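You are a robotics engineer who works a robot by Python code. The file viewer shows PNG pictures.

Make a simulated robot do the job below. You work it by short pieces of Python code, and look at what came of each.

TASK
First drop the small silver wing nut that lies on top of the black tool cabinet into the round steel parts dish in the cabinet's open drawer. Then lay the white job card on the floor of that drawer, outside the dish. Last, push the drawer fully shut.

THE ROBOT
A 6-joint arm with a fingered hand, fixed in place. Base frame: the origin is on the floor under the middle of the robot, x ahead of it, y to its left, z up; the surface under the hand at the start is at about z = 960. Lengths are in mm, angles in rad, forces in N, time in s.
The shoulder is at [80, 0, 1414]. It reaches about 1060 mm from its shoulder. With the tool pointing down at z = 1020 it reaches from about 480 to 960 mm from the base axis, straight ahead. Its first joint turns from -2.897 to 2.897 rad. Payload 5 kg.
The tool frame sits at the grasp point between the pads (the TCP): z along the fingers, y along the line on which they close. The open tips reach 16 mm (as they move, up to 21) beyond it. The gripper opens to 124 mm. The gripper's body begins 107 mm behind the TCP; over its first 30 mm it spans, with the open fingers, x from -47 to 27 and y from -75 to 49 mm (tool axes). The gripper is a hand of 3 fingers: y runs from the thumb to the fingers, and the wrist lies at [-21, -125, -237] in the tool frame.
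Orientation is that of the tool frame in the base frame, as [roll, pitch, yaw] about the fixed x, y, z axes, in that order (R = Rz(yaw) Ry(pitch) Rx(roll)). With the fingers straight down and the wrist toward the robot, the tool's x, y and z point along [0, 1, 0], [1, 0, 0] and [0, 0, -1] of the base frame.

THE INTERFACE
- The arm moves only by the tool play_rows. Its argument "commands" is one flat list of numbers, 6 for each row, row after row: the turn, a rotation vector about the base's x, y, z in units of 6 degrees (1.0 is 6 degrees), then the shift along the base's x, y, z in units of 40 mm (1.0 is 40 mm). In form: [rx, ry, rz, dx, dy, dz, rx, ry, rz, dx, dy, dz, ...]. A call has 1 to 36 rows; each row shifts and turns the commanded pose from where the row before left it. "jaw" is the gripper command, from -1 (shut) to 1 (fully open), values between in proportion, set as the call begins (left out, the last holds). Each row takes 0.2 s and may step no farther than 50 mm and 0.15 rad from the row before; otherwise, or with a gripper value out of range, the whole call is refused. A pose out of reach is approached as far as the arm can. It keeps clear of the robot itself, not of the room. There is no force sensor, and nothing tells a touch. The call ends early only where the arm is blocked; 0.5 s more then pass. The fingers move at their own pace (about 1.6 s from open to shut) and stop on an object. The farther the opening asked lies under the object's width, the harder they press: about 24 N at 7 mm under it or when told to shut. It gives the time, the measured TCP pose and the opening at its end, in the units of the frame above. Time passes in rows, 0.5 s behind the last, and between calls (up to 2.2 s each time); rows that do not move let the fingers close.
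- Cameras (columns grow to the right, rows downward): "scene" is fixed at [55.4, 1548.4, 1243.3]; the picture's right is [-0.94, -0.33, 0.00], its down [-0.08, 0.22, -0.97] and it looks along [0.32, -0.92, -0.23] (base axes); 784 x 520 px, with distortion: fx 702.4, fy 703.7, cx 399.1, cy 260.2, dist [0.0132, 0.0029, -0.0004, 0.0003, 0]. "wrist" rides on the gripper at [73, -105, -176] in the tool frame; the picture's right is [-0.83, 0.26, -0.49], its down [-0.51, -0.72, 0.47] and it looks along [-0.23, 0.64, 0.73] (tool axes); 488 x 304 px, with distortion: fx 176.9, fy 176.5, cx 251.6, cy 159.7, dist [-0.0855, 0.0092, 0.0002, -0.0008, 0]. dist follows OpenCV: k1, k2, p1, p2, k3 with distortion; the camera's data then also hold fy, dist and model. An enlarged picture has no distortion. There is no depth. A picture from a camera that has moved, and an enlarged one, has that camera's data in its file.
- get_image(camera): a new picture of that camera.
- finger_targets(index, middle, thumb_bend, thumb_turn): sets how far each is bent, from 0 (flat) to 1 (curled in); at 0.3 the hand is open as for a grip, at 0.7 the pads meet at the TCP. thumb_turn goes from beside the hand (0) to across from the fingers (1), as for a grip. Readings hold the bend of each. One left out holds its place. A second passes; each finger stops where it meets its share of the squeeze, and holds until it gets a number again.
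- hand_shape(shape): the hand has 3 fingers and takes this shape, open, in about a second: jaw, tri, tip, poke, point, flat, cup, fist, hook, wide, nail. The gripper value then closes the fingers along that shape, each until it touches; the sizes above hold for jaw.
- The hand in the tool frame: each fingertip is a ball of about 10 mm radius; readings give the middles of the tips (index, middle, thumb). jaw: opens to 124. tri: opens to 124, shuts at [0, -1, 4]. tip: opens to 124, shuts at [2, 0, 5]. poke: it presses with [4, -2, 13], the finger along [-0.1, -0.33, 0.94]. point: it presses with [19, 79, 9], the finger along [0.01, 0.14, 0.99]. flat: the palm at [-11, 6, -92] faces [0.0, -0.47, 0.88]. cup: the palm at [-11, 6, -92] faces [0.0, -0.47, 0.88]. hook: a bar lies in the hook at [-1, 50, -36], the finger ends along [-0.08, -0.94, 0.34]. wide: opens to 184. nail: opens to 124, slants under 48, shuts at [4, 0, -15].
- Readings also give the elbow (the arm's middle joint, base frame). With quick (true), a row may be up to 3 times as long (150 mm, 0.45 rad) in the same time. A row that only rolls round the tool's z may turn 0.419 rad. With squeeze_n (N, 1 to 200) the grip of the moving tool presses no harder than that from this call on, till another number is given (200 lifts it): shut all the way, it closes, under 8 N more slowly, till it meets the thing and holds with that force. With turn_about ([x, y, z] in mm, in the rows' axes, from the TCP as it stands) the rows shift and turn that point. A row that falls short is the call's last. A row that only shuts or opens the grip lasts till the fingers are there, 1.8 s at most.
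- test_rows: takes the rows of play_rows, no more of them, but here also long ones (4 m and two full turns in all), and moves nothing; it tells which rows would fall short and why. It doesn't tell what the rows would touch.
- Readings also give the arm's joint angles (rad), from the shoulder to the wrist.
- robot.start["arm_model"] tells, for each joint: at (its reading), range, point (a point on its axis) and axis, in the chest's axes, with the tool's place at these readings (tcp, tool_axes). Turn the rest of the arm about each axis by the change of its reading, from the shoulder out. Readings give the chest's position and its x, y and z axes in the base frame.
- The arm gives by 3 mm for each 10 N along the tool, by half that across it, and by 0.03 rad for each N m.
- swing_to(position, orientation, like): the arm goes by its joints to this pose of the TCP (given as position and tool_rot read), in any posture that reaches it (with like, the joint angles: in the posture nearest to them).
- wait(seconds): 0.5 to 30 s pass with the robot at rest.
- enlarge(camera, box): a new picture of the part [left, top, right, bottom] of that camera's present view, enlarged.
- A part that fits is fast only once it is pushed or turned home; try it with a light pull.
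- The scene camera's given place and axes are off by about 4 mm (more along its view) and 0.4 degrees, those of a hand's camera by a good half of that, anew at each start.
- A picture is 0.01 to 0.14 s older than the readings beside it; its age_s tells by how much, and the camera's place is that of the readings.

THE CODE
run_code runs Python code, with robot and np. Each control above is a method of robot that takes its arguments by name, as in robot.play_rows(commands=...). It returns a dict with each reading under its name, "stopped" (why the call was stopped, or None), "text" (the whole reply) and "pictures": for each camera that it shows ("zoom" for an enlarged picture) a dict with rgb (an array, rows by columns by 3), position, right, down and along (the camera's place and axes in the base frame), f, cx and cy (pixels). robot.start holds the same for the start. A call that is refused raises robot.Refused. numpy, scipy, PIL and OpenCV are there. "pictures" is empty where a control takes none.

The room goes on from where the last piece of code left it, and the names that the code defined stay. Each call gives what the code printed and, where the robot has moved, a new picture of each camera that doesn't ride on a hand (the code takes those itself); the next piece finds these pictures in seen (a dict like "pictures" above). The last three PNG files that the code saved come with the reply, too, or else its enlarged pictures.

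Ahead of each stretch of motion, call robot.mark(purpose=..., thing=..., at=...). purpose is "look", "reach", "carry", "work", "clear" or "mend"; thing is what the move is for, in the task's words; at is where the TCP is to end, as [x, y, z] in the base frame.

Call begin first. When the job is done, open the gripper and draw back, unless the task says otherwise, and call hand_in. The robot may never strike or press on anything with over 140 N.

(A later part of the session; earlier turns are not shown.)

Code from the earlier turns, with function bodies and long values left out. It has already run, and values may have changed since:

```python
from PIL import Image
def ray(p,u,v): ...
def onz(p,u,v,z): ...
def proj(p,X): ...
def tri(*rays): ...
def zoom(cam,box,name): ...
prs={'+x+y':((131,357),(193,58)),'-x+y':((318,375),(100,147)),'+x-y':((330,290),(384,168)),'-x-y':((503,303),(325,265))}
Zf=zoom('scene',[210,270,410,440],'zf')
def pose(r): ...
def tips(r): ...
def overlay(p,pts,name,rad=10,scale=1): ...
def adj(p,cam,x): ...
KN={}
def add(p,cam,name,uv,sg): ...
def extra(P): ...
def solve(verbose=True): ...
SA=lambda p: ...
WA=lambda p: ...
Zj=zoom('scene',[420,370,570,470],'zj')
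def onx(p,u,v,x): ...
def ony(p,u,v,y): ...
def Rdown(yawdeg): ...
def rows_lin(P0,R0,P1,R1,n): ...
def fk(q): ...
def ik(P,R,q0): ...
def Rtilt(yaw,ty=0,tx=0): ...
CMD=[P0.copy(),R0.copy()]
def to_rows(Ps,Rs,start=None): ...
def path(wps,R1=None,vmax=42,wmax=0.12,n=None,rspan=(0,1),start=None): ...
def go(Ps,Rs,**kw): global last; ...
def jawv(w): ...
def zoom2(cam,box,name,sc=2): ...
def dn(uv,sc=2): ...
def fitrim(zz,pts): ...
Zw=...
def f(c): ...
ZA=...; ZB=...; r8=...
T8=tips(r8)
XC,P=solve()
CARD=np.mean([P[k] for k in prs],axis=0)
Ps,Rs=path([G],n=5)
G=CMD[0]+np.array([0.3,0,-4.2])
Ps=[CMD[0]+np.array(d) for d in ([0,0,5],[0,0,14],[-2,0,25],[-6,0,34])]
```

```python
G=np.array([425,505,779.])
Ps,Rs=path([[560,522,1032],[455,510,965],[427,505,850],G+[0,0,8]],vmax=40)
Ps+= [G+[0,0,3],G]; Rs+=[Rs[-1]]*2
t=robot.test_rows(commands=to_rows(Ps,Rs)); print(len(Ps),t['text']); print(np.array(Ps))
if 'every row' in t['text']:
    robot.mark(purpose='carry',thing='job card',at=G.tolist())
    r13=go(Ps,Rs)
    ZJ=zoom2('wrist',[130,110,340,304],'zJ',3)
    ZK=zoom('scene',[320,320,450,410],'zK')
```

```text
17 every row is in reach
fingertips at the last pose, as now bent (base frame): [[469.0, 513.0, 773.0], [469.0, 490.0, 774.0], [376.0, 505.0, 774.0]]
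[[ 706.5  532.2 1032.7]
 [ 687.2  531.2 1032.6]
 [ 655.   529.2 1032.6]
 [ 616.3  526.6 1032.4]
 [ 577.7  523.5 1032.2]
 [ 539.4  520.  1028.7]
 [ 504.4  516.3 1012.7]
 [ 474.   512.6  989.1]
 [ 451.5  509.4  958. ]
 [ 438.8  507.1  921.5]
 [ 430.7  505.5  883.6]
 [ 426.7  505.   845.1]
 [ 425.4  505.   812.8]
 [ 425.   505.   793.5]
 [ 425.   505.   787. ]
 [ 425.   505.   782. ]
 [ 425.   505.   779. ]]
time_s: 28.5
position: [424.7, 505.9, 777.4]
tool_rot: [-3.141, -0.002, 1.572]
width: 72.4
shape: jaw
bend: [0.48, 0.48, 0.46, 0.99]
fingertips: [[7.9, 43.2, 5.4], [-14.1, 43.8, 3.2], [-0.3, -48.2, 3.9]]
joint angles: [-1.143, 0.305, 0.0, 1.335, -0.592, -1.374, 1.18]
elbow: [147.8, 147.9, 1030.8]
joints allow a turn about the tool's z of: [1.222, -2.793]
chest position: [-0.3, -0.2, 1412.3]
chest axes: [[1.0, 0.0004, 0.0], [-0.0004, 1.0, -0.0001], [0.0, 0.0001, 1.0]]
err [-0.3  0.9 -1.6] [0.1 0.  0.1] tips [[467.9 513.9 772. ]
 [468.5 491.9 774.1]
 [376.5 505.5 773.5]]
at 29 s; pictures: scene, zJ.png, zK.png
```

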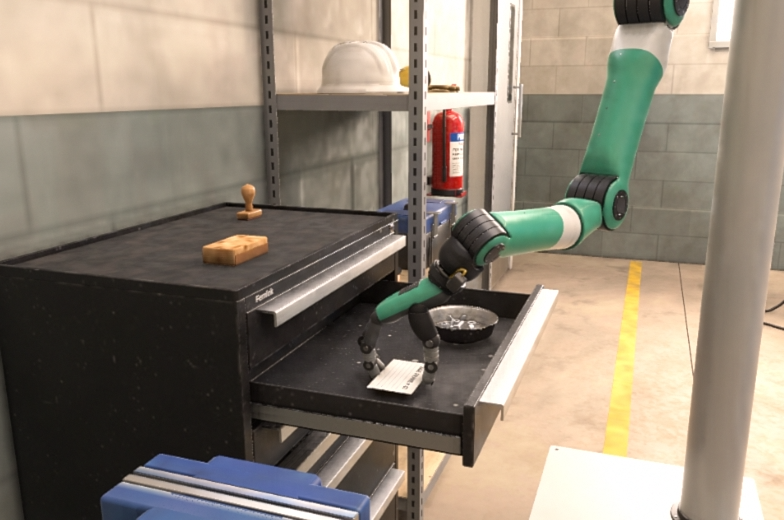

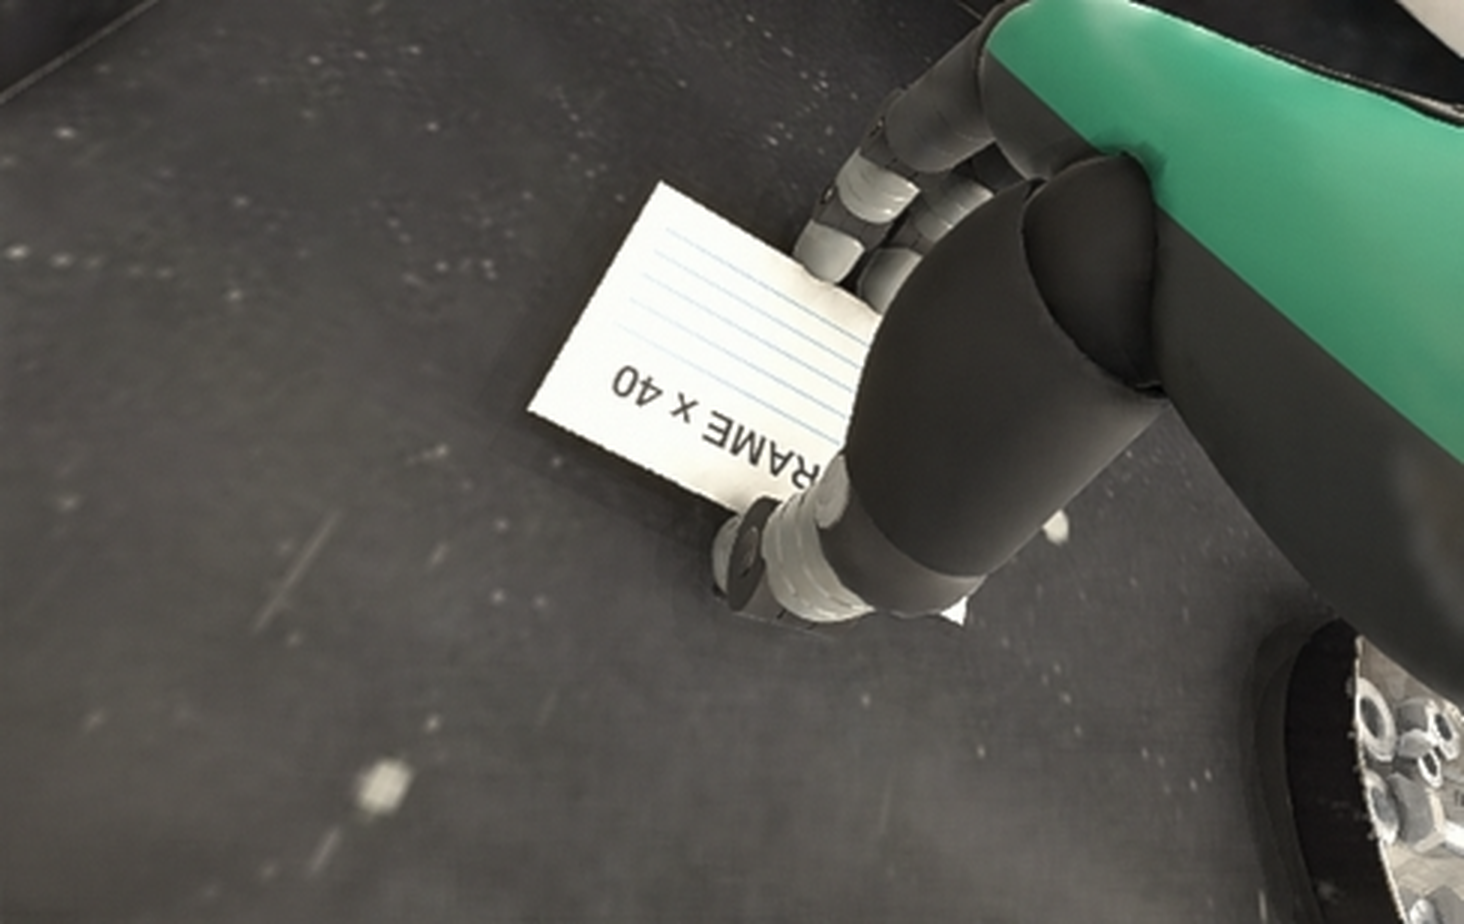

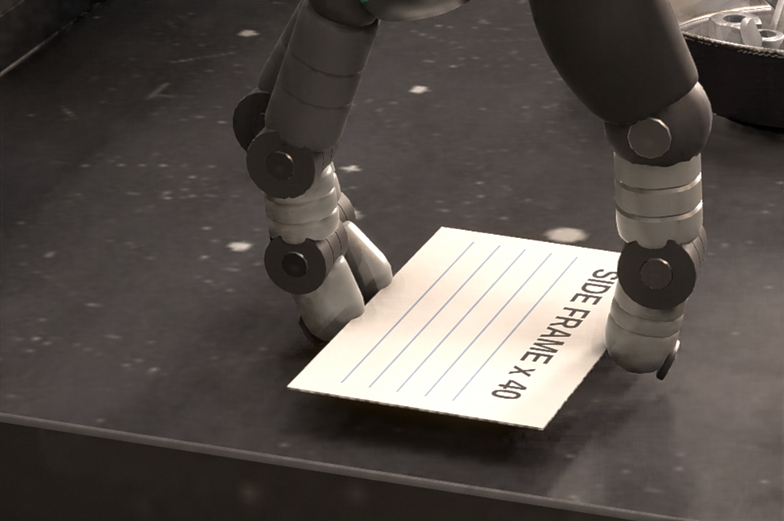

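```python
robot.mark(purpose='clear',thing='job card',at=CMD[0].tolist())
r14=go([CMD[0]],[CMD[1]],jaw=jawv(96),squeeze_n=200)
ZL=zoom('scene',[320,320,450,410],'zL')
print([onz(SA(ZK),*uv,773) for uv in ((288,388),(543,428),(442,227))])
print('fwd check',Rtilt(0,0,45)@[0,0,1],Rtilt(0,0,-45)@[0,0,1])
for y in (400,470):
  for yaw in (0,20,35):
    for th in (35,45):
        q=r14['joint angles']; out=[]
        for x in (170,300,420,540):
            q,e=ik(np.array([x,y,812]),Rtilt(yaw,0,-th),q); out.append((np.round(q[[0,1,3,4,5,6]],2).tolist(),round(e),np.round(fk(q)[2][3]).tolist()))
        print(y,yaw,th); [print('    ',o) for o in (out[0],out[-1])]
```

```text
time_s: 29.7
position: [424.6, 505.8, 777.5]
tool_rot: [-3.141, -0.002, 1.572]
width: 96.0
shape: jaw
bend: [0.39, 0.39, 0.39, 0.99]
fingertips: [[8.8, 56.5, 5.0], [-15.8, 57.4, 4.3], [0.8, -58.7, 4.4]]
joint angles: [-1.143, 0.305, 0.0, 1.337, -0.592, -1.375, 1.18]
elbow: [147.8, 147.9, 1030.8]
joints allow a turn about the tool's z of: [1.222, -2.793]
chest position: [-0.3, -0.2, 1412.3]
chest axes: [[1.0, 0.0004, 0.0], [-0.0004, 1.0, -0.0001], [0.0, 0.0001, 1.0]]
err [-0.4  0.8 -1.5] [0.1 0.  0.1] tips [[481.1 514.7 772.5]
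 [482.  490.1 773.1]
 [365.9 506.5 773.1]]
[array([461.6, 568.6, 773. ]), array([385.3, 569.9, 773. ]), array([462.1, 440.4, 773. ])]
fwd check [-0.7  0.  -0.7] [ 0.7  0.  -0.7]
400 0 35
     ([-1.94, 0.01, 1.5, -1.21, -1.9, 1.75], 0, [64.0, 39.0, 998.0])
     ([-1.04, 0.09, 1.41, -1.25, -1.04, 1.47], 0, [118.0, 64.0, 1002.0])
400 0 45
     ([-1.98, 0.05, 1.33, -1.34, -1.94, 1.83], 0, [56.0, 54.0, 1000.0])
     ([-1.08, 0.09, 1.28, -1.52, -1.06, 1.72], 0, [116.0, 68.0, 1003.0])
400 20 35
     ([-1.97, -0.19, 1.7, -1.25, -1.6, 1.65], 0, [96.0, -38.0, 998.0])
     ([-0.89, -0.05, 1.56, -1.08, -0.59, 1.18], 0, [92.0, 15.0, 996.0])
400 20 45
     ([-2.03, -0.17, 1.56, -1.41, -1.65, 1.76], 0, [93.0, -27.0, 997.0])
     ([-0.91, -0.06, 1.45, -1.59, -0.56, 1.68], 0, [89.0, 12.0, 996.0])
400 35 35
     ([-1.93, -0.34, 1.82, -1.27, -1.31, 1.58], 0, [115.0, -94.0, 1008.0])
     ([-0.73, -0.08, 1.6, -0.41, -0.28, 0.43], 0, [84.0, 3.0, 996.0])
400 35 45
     ([-2.0, -0.32, 1.68, -1.47, -1.36, 1.75], 0, [118.0, -85.0, 1006.0])
     ([-0.73, -0.1, 1.49, -1.87, -0.13, 1.89], 0, [78.0, -2.0, 996.0])
470 0 35
     ([-1.89, 0.17, 1.3, -1.21, -1.84, 1.77], 0, [45.0, 104.0, 1010.0])
     ([-1.11, 0.25, 1.2, -1.28, -1.1, 1.55], 0, [142.0, 126.0, 1020.0])
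470 0 45
     ([-1.93, 0.22, 1.11, -1.34, -1.88, 1.87], 0, [35.0, 122.0, 1016.0])
     ([-1.14, 0.26, 1.05, -1.54, -1.12, 1.79], 0, [140.0, 133.0, 1022.0])
470 20 35
     ([-1.9, -0.04, 1.55, -1.26, -1.54, 1.62], 0, [72.0, 23.0, 996.0])
     ([-0.99, 0.09, 1.4, -1.16, -0.67, 1.29], 0, [123.0, 65.0, 1003.0])
470 20 45
     ([-1.95, -0.01, 1.4, -1.43, -1.57, 1.75], 0, [67.0, 32.0, 997.0])
     ([-1.01, 0.08, 1.29, -1.6, -0.66, 1.71], 0, [119.0, 63.0, 1002.0])
470 35 35
     ([-1.86, -0.18, 1.69, -1.26, -1.24, 1.53], 0, [90.0, -34.0, 997.0])
     ([-0.85, 0.04, 1.46, -0.74, -0.34, 0.79], 0, [116.0, 42.0, 999.0])
470 35 45
     ([-1.91, -0.17, 1.56, -1.48, -1.28, 1.72], 0, [90.0, -29.0, 997.0])
     ([-0.86, 0.02, 1.36, -1.73, -0.25, 1.77], 0, [111.0, 37.0, 998.0])
at 30 s; pictures: scene, zL.png
```

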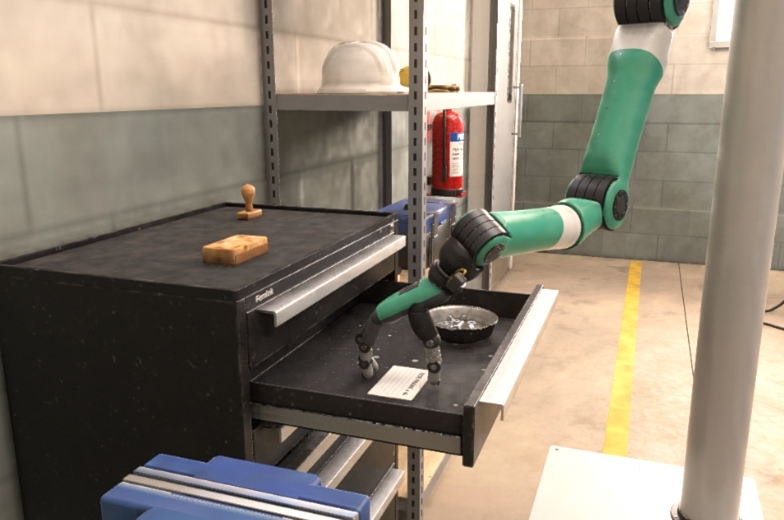

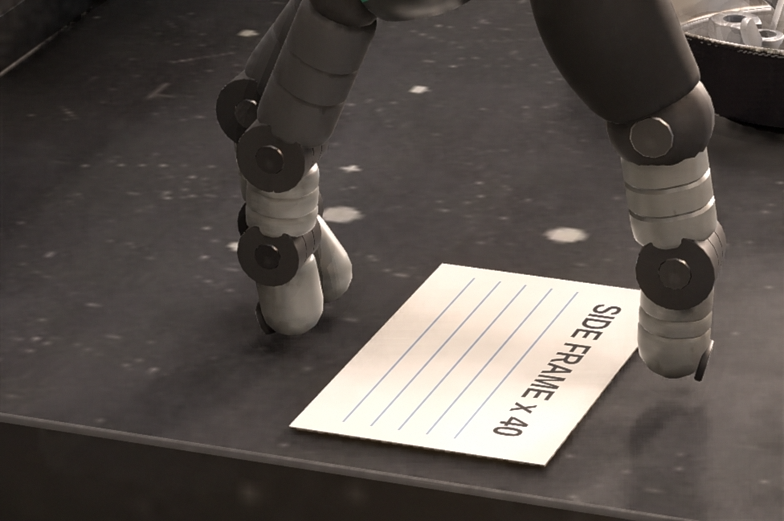

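```python
Rp=Rtilt(3,0,-45)
A=CMD[0]+np.array([-4,0,50])
PsA,RsA=path([A],n=3)
PsB,RsB=path([[370,497,885],[260,485,900],[186,475,868],[174,472,816]],Rp,vmax=42,rspan=(0.0,0.85),start=(A,CMD[1]))
push=[np.array([x,472,816.]) for x in np.linspace(190,545,12)]
t=robot.test_rows(commands=to_rows(PsA+PsB+push,RsA+RsB+[Rp]*12)); print(len(PsB),t['text'])
q=r14['joint angles']
for p_,r_ in zip(PsB,RsB):
    q,e=ik(p_,r_,q); print(p_,np.round(q,2).tolist(),round(e,1),fk(q)[2][3],fk(q)[2][5])
if 'every row' in t['text']:
    robot.mark(purpose='clear',thing='job card',at=A.tolist())
    go(PsA,RsA)
    robot.mark(purpose='reach',thing='drawer',at=[174,472,816])
    r15=go(PsB,RsB,jaw=-1)
    W15=robot.get_image(camera='wrist')['pictures']['wrist']
    Image.fromarray(W15['rgb']).resize((488*3,304*3),Image.LANCZOS).save('w15.png')
    ZM=zoom('scene',[470,270,650,400],'zM')
```

```text
11 every row is in reach
fingertips at the last pose, as now bent (base frame): [[589.0, 484.0, 852.0], [590.0, 459.0, 853.0], [507.0, 470.0, 771.0]]
[417.7 504.4 834.9] [-1.16, 0.29, 0.0, 1.5, -0.6, -1.51, 1.11] 0.0 [ 142.5  145.2 1026.9] [ 288.3  482.7 1070. ]
[406.8 502.5 852.2] [-1.2, 0.27, 0.0, 1.56, -0.66, -1.53, 1.12] 0.0 [ 133.   138.4 1023. ] [ 264.2  480.  1079.4]
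[384.3 499.  877.3] [-1.28, 0.23, 0.0, 1.65, -0.77, -1.57, 1.15] 0.0 [ 117.4  126.9 1017.3] [ 220.6  475.  1089.7]
[346.4 494.2 890.9] [-1.4, 0.18, 0.0, 1.7, -0.91, -1.6, 1.22] 0.0 [  98.5  110.3 1011. ] [ 159.6  468.3 1082.9]
[306.2 490.  897.2] [-1.53, 0.14, 0.0, 1.7, -1.05, -1.64, 1.31] 0.0 [  83.7   97.  1007.1] [  98.7  462.1 1066.3]
[265.6 485.7 899.9] [-1.66, 0.12, 0.0, 1.66, -1.18, -1.7, 1.4] 0.0 [  72.    88.9 1005.3] [  40.2  455.7 1044. ]
[225.8 480.7 893.3] [-1.78, 0.12, 0.0, 1.57, -1.3, -1.76, 1.5] 0.0 [  61.5   86.4 1005.1] [ -14.5  448.7 1010.4]
[190.6 475.9 873.7] [-1.88, 0.14, 0.0, 1.42, -1.39, -1.82, 1.63] 0.0 [  50.4   91.6 1006.9] [-61.3 441.7 962.1]
[177. 473. 843.] [-1.92, 0.16, 0.0, 1.28, -1.39, -1.84, 1.75] 0.0 [  43.9   99.5 1009.3] [-77.8 438.2 922.7]
[174.2 472.2 822.8] [-1.92, 0.18, 0.0, 1.2, -1.37, -1.83, 1.81] 0.0 [  41.1  105.  1010.9] [-80.6 437.4 902.5]
[174. 472. 816.] [-1.92, 0.18, 0.0, 1.18, -1.37, -1.83, 1.83] 0.0 [  40.3  107.1 1011.6] [-80.8 437.2 895.7]
time_s: 30.7
position: [420.1, 504.7, 826.9]
tool_rot: [3.141, -0.003, 1.573]
width: 96.7
shape: jaw
bend: [0.39, 0.39, 0.39, 0.98]
fingertips: [[8.8, 56.5, 5.0], [-15.8, 57.4, 4.3], [0.8, -58.7, 4.4]]
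joint angles: [-1.148, 0.297, 0.0, 1.478, -0.581, -1.489, 1.112]
elbow: [146.4, 145.4, 1026.9]
joints allow a turn about the tool's z of: [1.571, -3.142]
chest position: [-0.3, -0.2, 1412.3]
chest axes: [[1.0, 0.0004, 0.0], [-0.0004, 1.0, -0.0001], [0.0, 0.0001, 1.0]]
err [-0.9 -0.3 -2.1] [ 0.2 -0.   0.1] tips [[476.6 513.6 822. ]
 [477.5 489.  822.6]
 [361.4 505.4 822.5]]
time_s: 33.5
position: [173.8, 473.9, 814.8]
tool_rot: [2.36, -0.002, 1.624]
width: 26.8
shape: jaw
bend: [0.64, 0.62, 0.59, 1.0]
fingertips: [[7.6, 18.0, 5.2], [-14.9, 21.6, 5.4], [-0.3, -28.1, 3.6]]
joint angles: [-1.922, 0.185, 0.0, 1.168, -1.36, -1.826, 1.838]
elbow: [41.1, 109.0, 1012.3]
joints allow a turn about the tool's z of: [0.349, -3.665]
chest position: [-0.4, -0.2, 1412.3]
chest axes: [[1.0, 0.0004, 0.0001], [-0.0004, 1.0, -0.0001], [-0.0001, 0.0001, 1.0]]
err [-0.2  1.9 -1.2] [0.1 0.2 0. ] tips [[189.8 482.3 823.8]
 [193.7 460.  826.2]
 [156.4 472.7 792.5]]
at 34 s; pictures: scene, w15.png, zM.png
```

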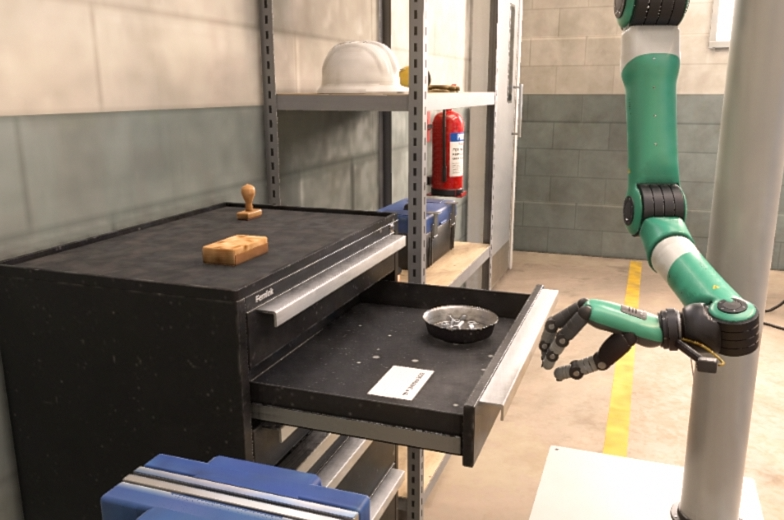

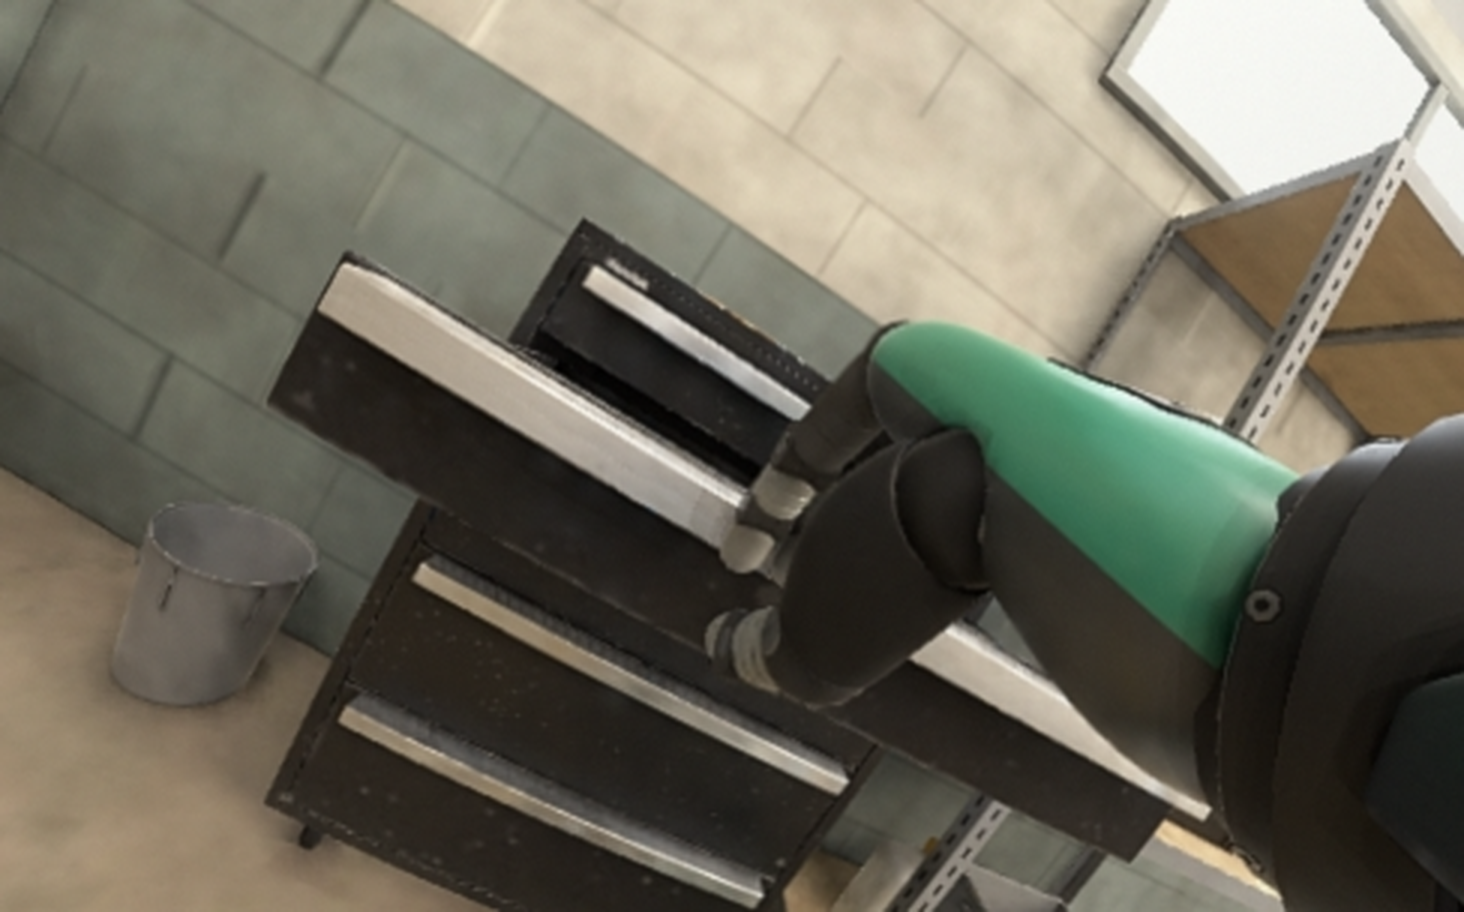

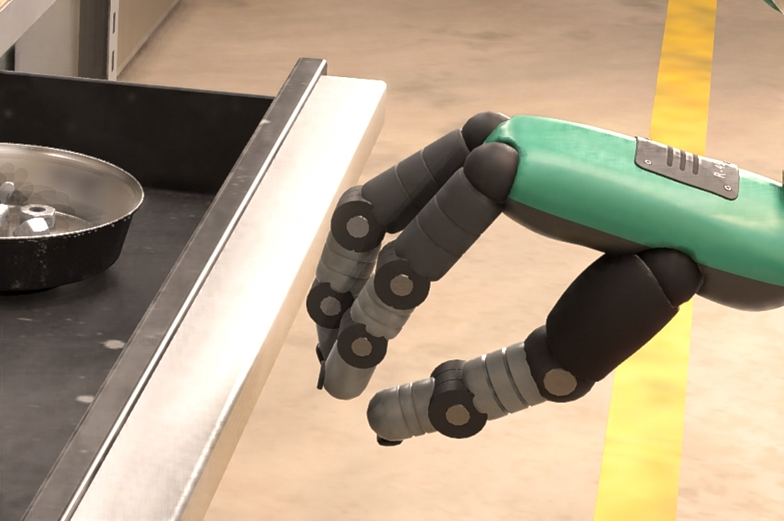

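```python
ZN=zoom2('wrist',[80,60,250,200],'zN',3)
ZO=zoom2('wrist',[200,130,320,260],'zO',3)
ZP=zoom('scene',[500,295,620,395],'zP')
```

```text
at 34 s; pictures: zN.png, zO.png, zP.png
```

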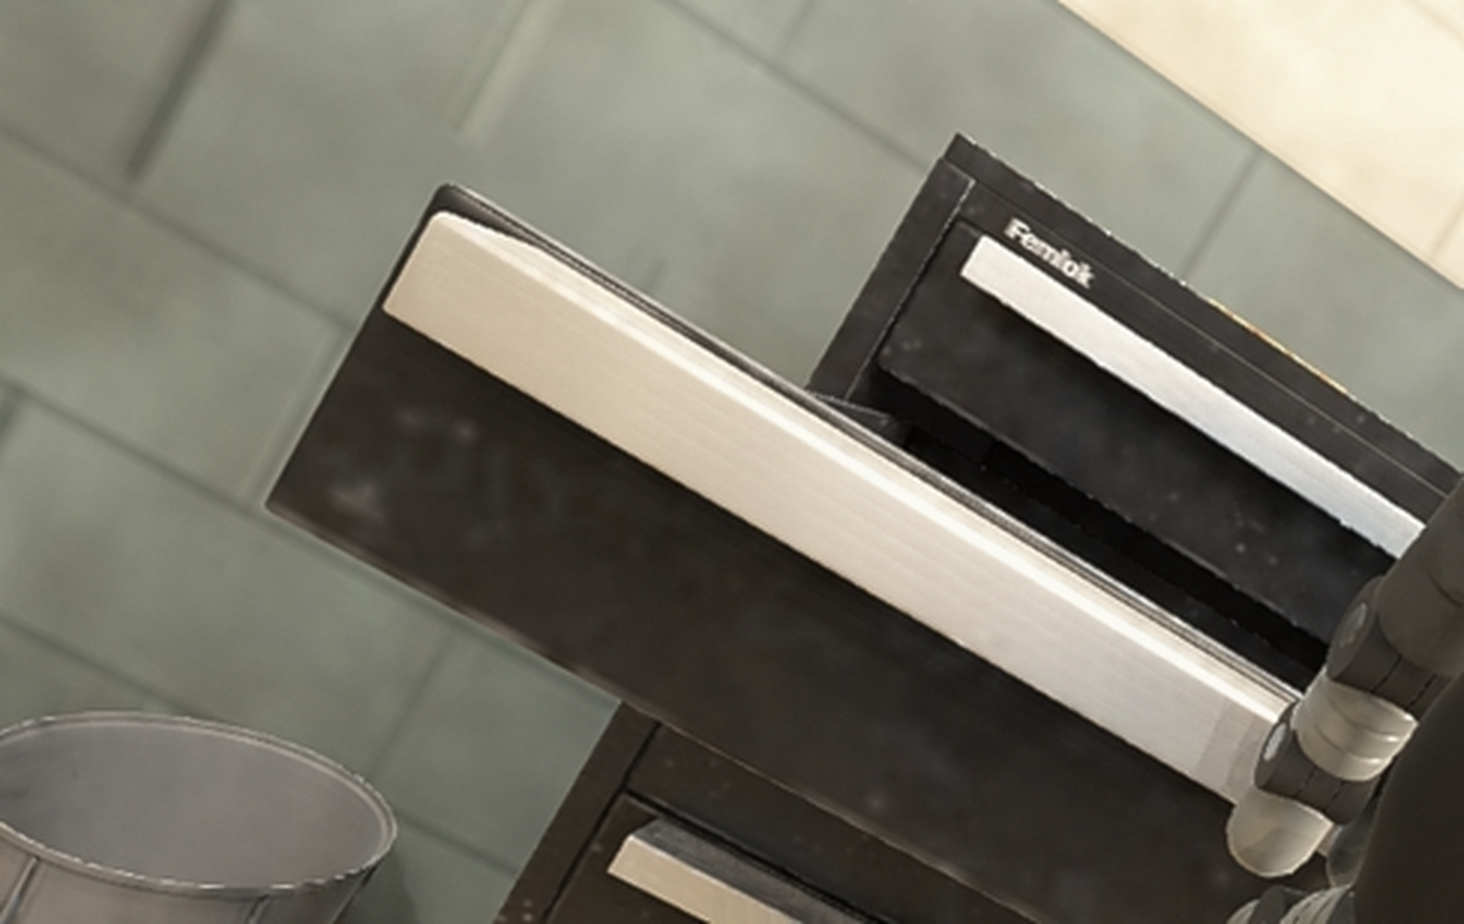

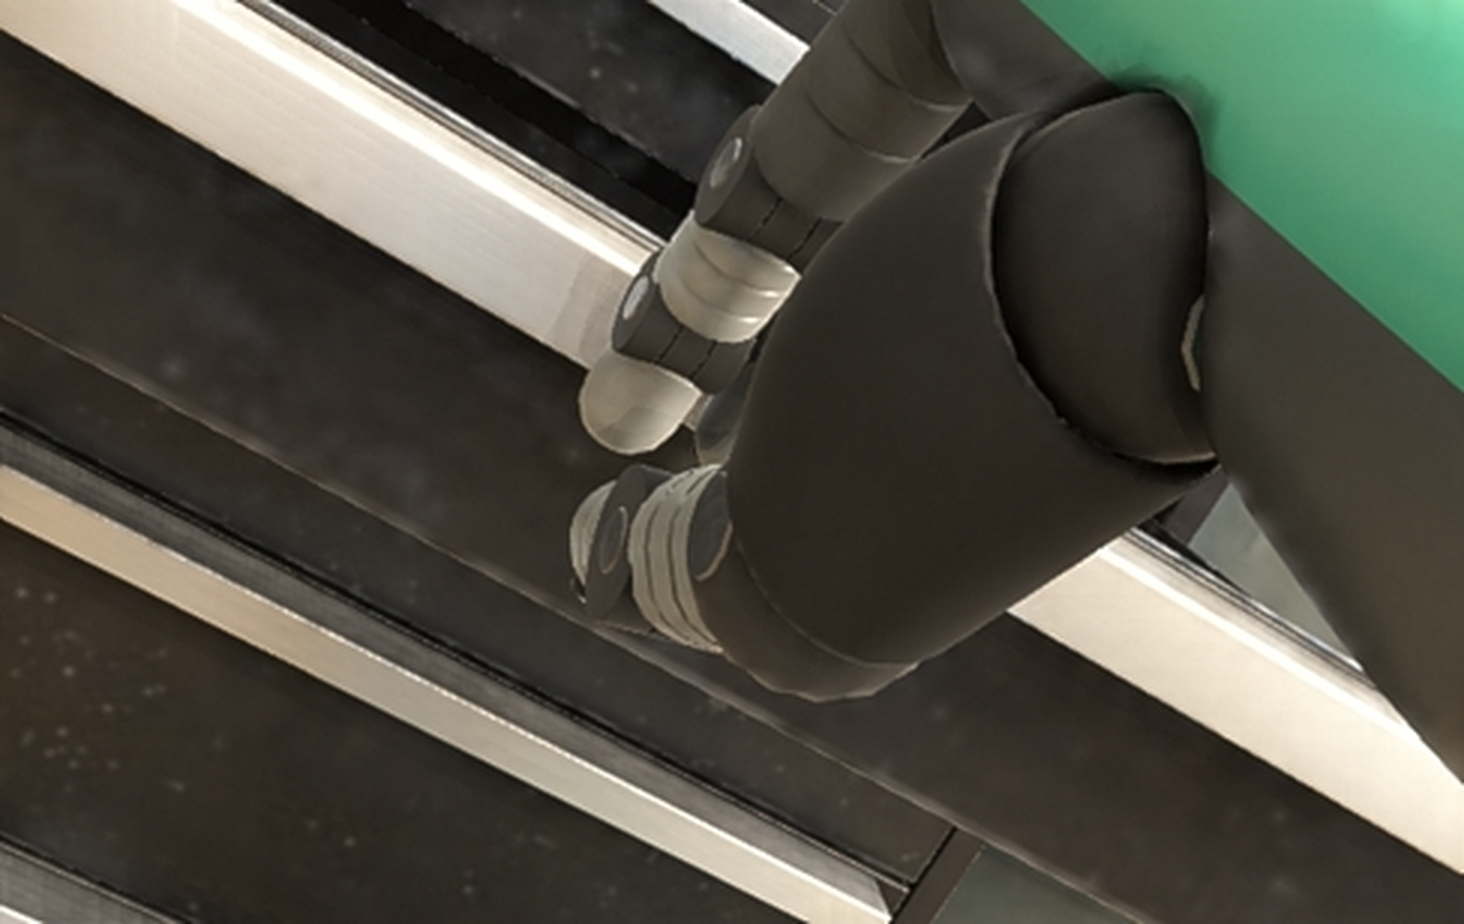

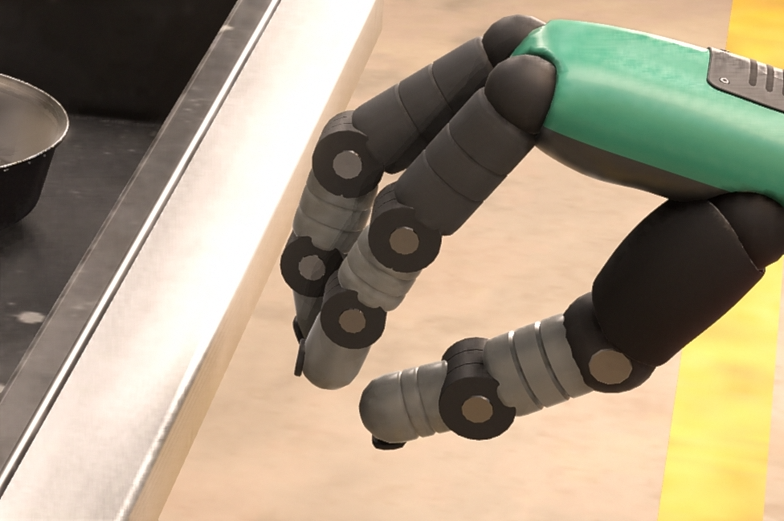

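```python
h2=tri(ray(SA(Zj),435,263),ray(WA(ZN),*dn((386,310),3)));h1=tri(ray(SA(Zf),289,174),ray(WA(ZN),*dn((961,273),3)))
print('open handle',h2,'top handle',h1,'travel',h1[0][0]-h2[0][0])
print('open handle top',tri(ray(SA(Zj),437,185),ray(WA(ZN),*dn((434,217),3))))
xs=[180,188,195,203,214,229,248]+list(np.linspace(270,468,10))+[486,499,508,513]
Ps=[np.array([x,472,816+4*min(1,(i+1)/2)]) for i,x in enumerate(xs)]
t=robot.test_rows(commands=to_rows(Ps,[Rp]*len(Ps))); print(t['text'])
if 'every row' in t['text'] and abs(h1[0][0]-556)<5 and abs(h2[0][2]-813)<5:
    robot.mark(purpose='work',thing='drawer',at=[538,472,820])
    r16=go(Ps,[Rp]*len(Ps))
    ZQ=zoom('scene',[225,280,365,420],'zQ')
    ZR=zoom2('wrist',[40,20,330,260],'zR',3)
```

```text
open handle (array([213.9, 690.1, 813.1]), [0.5761889197588868, 0.5761889197591258]) top handle (array([553.8, 691.1, 906.4]), [0.2793929347193873, 0.27939293471945825]) travel 339.9005591760742
open handle top (array([214. , 690.4, 834.7]), [0.24508872210678428, 0.24508872210678917])
every row is in reach
fingertips at the last pose, as now bent (base frame): [[522.0, 481.0, 820.0], [526.0, 458.0, 824.0], [503.0, 472.0, 804.0]]
time_s: 38.8
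position: [511.9, 471.8, 820.4]
tool_rot: [2.355, 0.003, 1.62]
width: 0.0
shape: jaw
bend: [0.71, 0.73, 0.72, 1.0]
fingertips: [[10.9, 4.0, 5.6], [-14.6, 0.0, 2.6], [-0.2, -6.3, 2.3]]
joint angles: [-1.187, 0.199, 0.0, 1.164, -1.517, -1.117, 1.733]
elbow: [126.5, 115.6, 1014.3]
joints allow a turn about the tool's z of: [1.396, -0.873]
chest position: [-0.5, -0.3, 1412.3]
chest axes: [[1.0, 0.0004, 0.0002], [-0.0004, 1.0, 0.0], [-0.0002, 0.0, 1.0]]
err [-1.1 -0.2  0.4] [-0.2 -0.1 -0.2] tips [[518.1 483.  819.2]
 [514.5 457.3 818.6]
 [509.1 471.4 814.3]]
at 39 s; pictures: scene, zQ.png, zR.png
```

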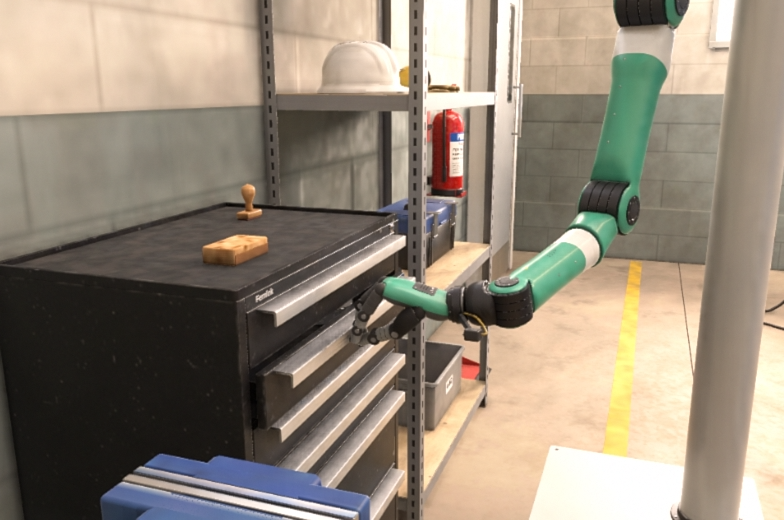

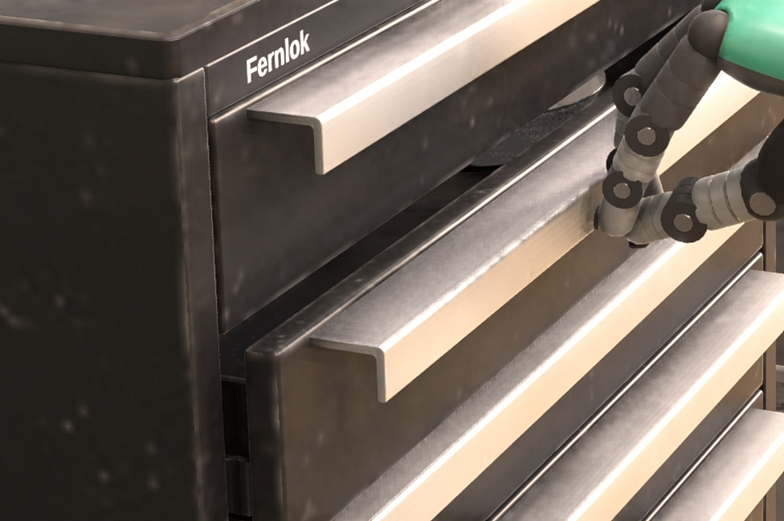

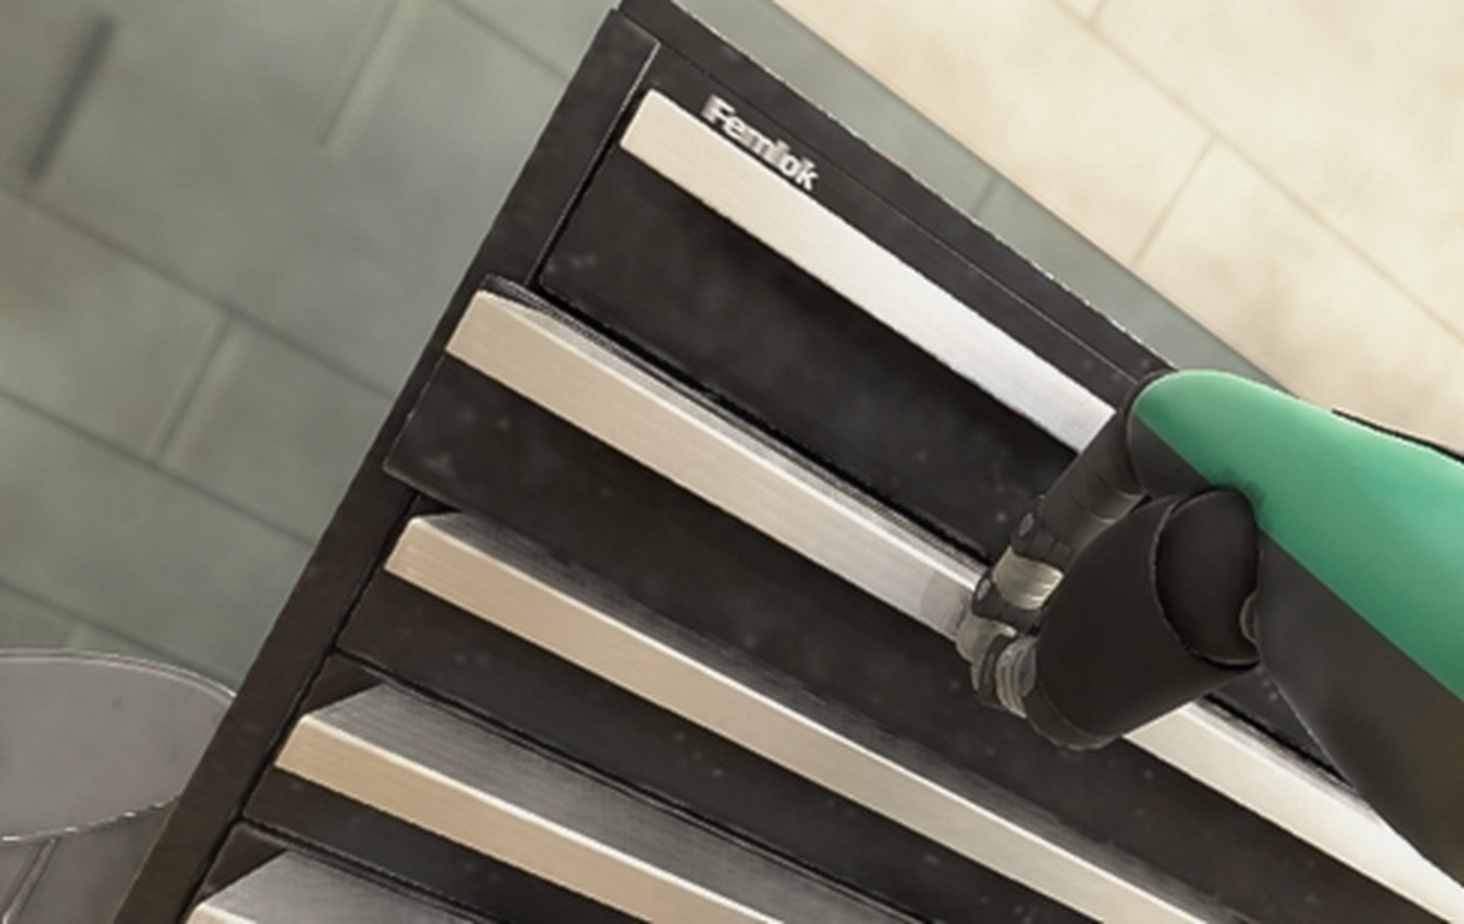

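```python
a=ony(SA(ZQ),385,402,690.5); b=ony(SA(ZQ),323,174,690.5); print(a,b,b[0]-a[0])
print([tri(ray(SA(ZQ),*u),ray(WA(ZR),*dn(v,3))) for u,v in (((385,402),(445,350)),((323,174),(620,145)))])
rest=b[0]-a[0]
if 15<rest<35:
    tot=rest+3.5
    Ps=[CMD[0]+np.array([tot*u,0,0]) for u in (0.15,0.38,0.6,0.78,0.9,1.0,1.0)]
    robot.mark(purpose='work',thing='drawer',at=Ps[-1].tolist())
    r17=go(Ps,[Rp]*len(Ps))
    ZS=zoom('scene',[225,290,345,450],'zS')
    ZT=zoom2('wrist',[40,20,330,260],'zT',3)
```

```text
[530.6 690.5 812.2] [554.2 690.5 905.9] 23.606071036668595
[(array([531.3, 689.1, 811.1]), [0.3929423148789019, 0.39294231487882436]), (array([555.3, 688.7, 904.3]), [0.8737914801708704, 0.8737914801706413])]
time_s: 40.3
position: [537.3, 471.8, 820.8]
tool_rot: [2.353, 0.003, 1.622]
width: 0.0
shape: jaw
bend: [0.71, 0.73, 0.72, 1.0]
fingertips: [[10.8, 3.8, 4.9], [-14.7, -1.6, 0.2], [-0.2, -6.3, 2.3]]
joint angles: [-1.138, 0.229, 0.0, 1.122, -1.534, -1.072, 1.745]
elbow: [134.8, 122.9, 1018.0]
joints allow a turn about the tool's z of: [1.396, -0.698]
chest position: [-0.6, -0.2, 1412.3]
chest axes: [[1.0, 0.0004, 0.0003], [-0.0004, 1.0, 0.0], [-0.0003, 0.0, 1.0]]
err [-2.8 -0.2  0.8] [-0.2 -0.2 -0.1] tips [[542.9 482.9 820. ]
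 [537.1 457.1 819.6]
 [534.5 471.4 814.7]]
at 40 s; pictures: scene, zS.png, zT.png
```

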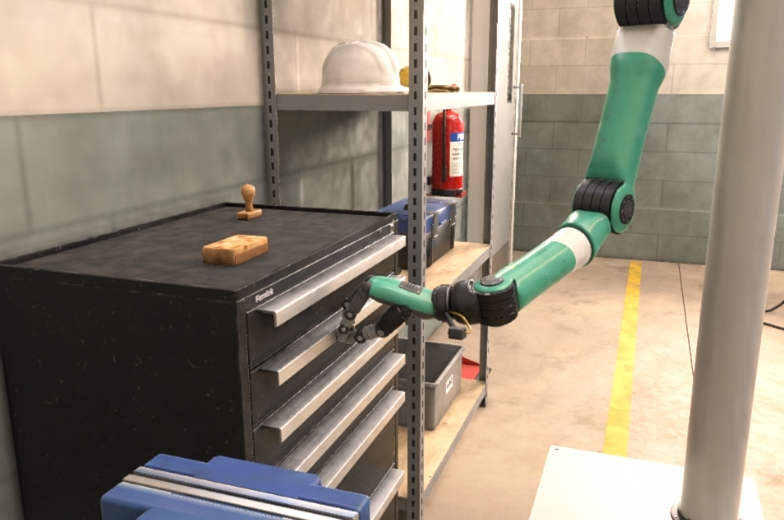

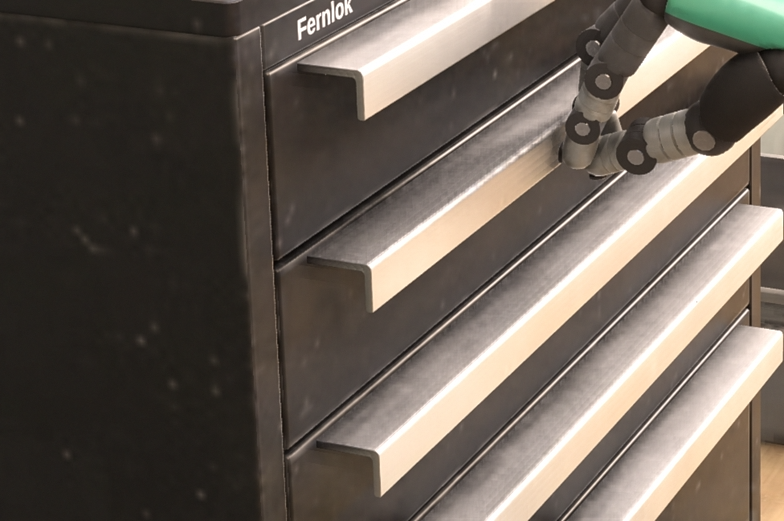

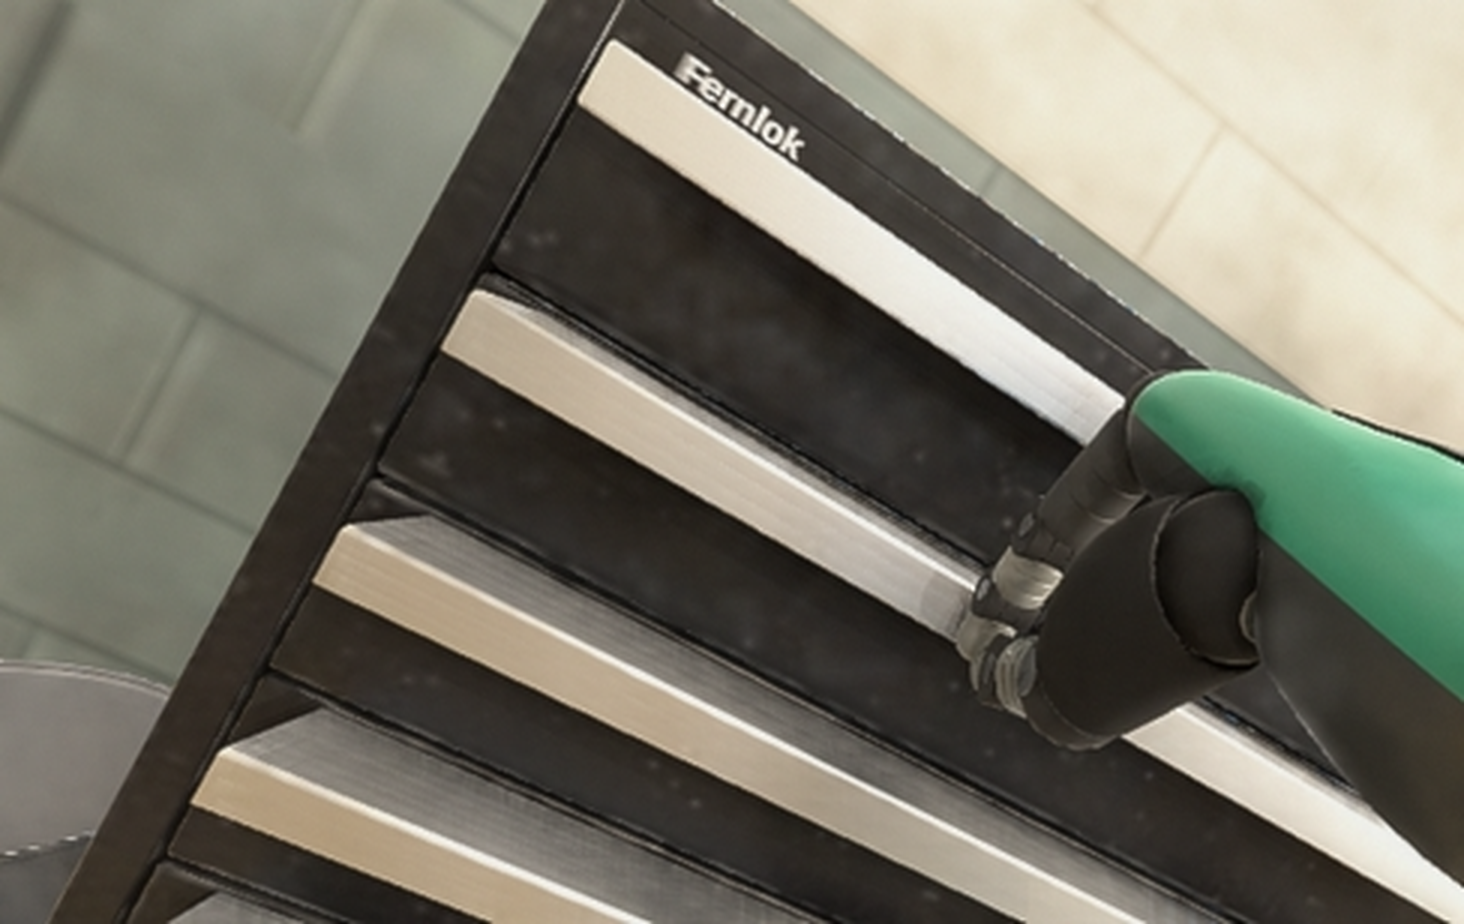

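```python
G=CMD[0]+np.array([-150,0,30])
Ps=[CMD[0]+np.array(d) for d in ([-22,0,0],[-58,0,5],[-96,0,14],[-126,0,23],[-144,0,28],[-150,0,30])]
robot.mark(purpose='clear',thing='drawer',at=G.tolist())
r18=go(Ps,[Rp]*len(Ps),jaw=1)
ZU=zoom('scene',[225,290,345,450],'zU')
ZV=zoom('scene',[170,170,330,280],'zV')
for uv in ((364,120),(372,311),(380,496)): print(ony(SA(ZU),*uv,690.5))
```

```text
time_s: 42.0
position: [391.8, 472.3, 848.6]
tool_rot: [2.359, 0.002, 1.623]
width: 117.9
shape: jaw
bend: [0.3, 0.3, 0.33, 0.97]
fingertips: [[9.0, 70.8, 3.7], [-16.2, 71.5, 5.1], [0.2, -73.1, 1.7]]
joint angles: [-1.44, 0.093, 0.0, 1.381, -1.445, -1.377, 1.642]
elbow: [89.8, 79.3, 1005.4]
joints allow a turn about the tool's z of: [1.571, -4.363]
chest position: [-0.3, -0.2, 1412.3]
chest axes: [[1.0, 0.0004, 0.0], [-0.0004, 1.0, 0.0], [0.0, 0.0, 1.0]]
err [ 1.7  0.3 -1.4] [-0.1  0.2 -0. ] tips [[444.1 484.1 895.9]
 [446.9 459.  895.4]
 [341.2 469.8 795.8]]
[554.3 690.5 905.8]
[554.5 690.5 812.8]
[554.7 690.5 718.8]
at 42 s; pictures: scene, zU.png, zV.png
```

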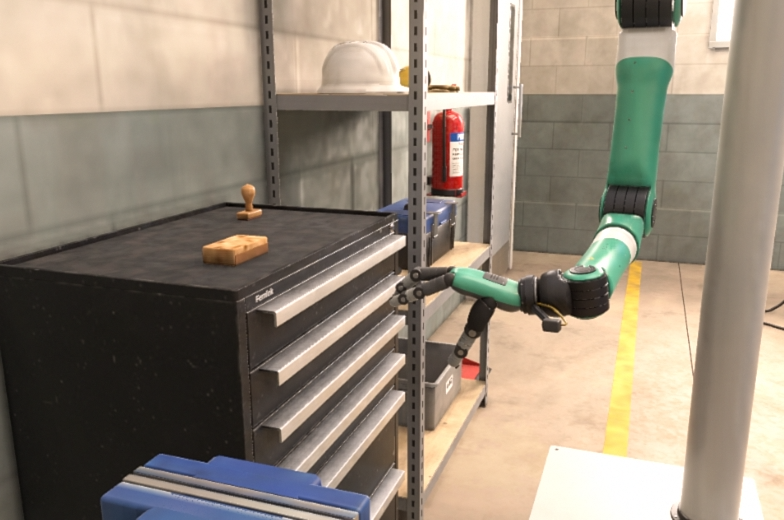

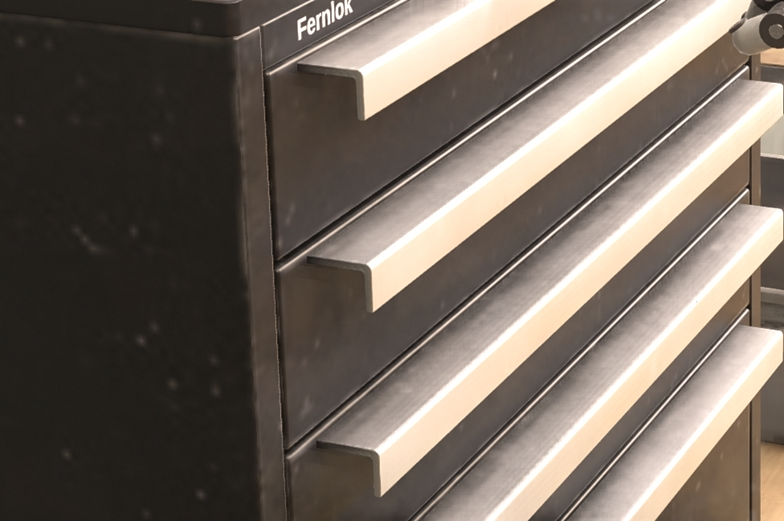

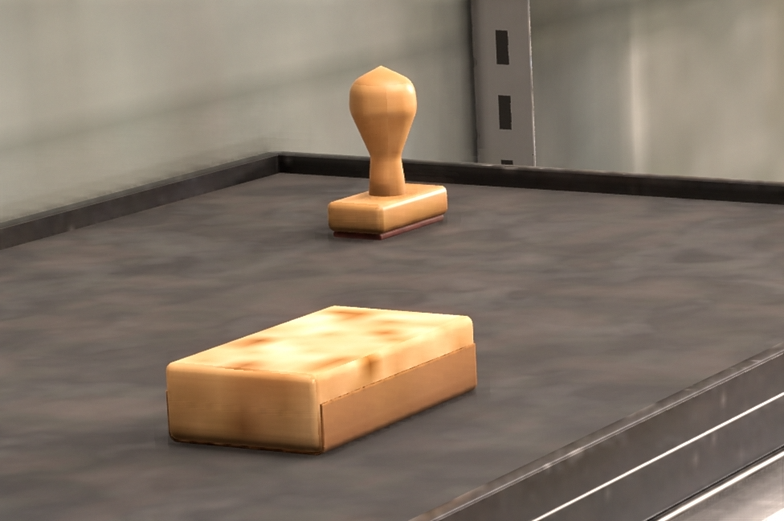

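Request:
hand_in()

```text
Handed in.
```

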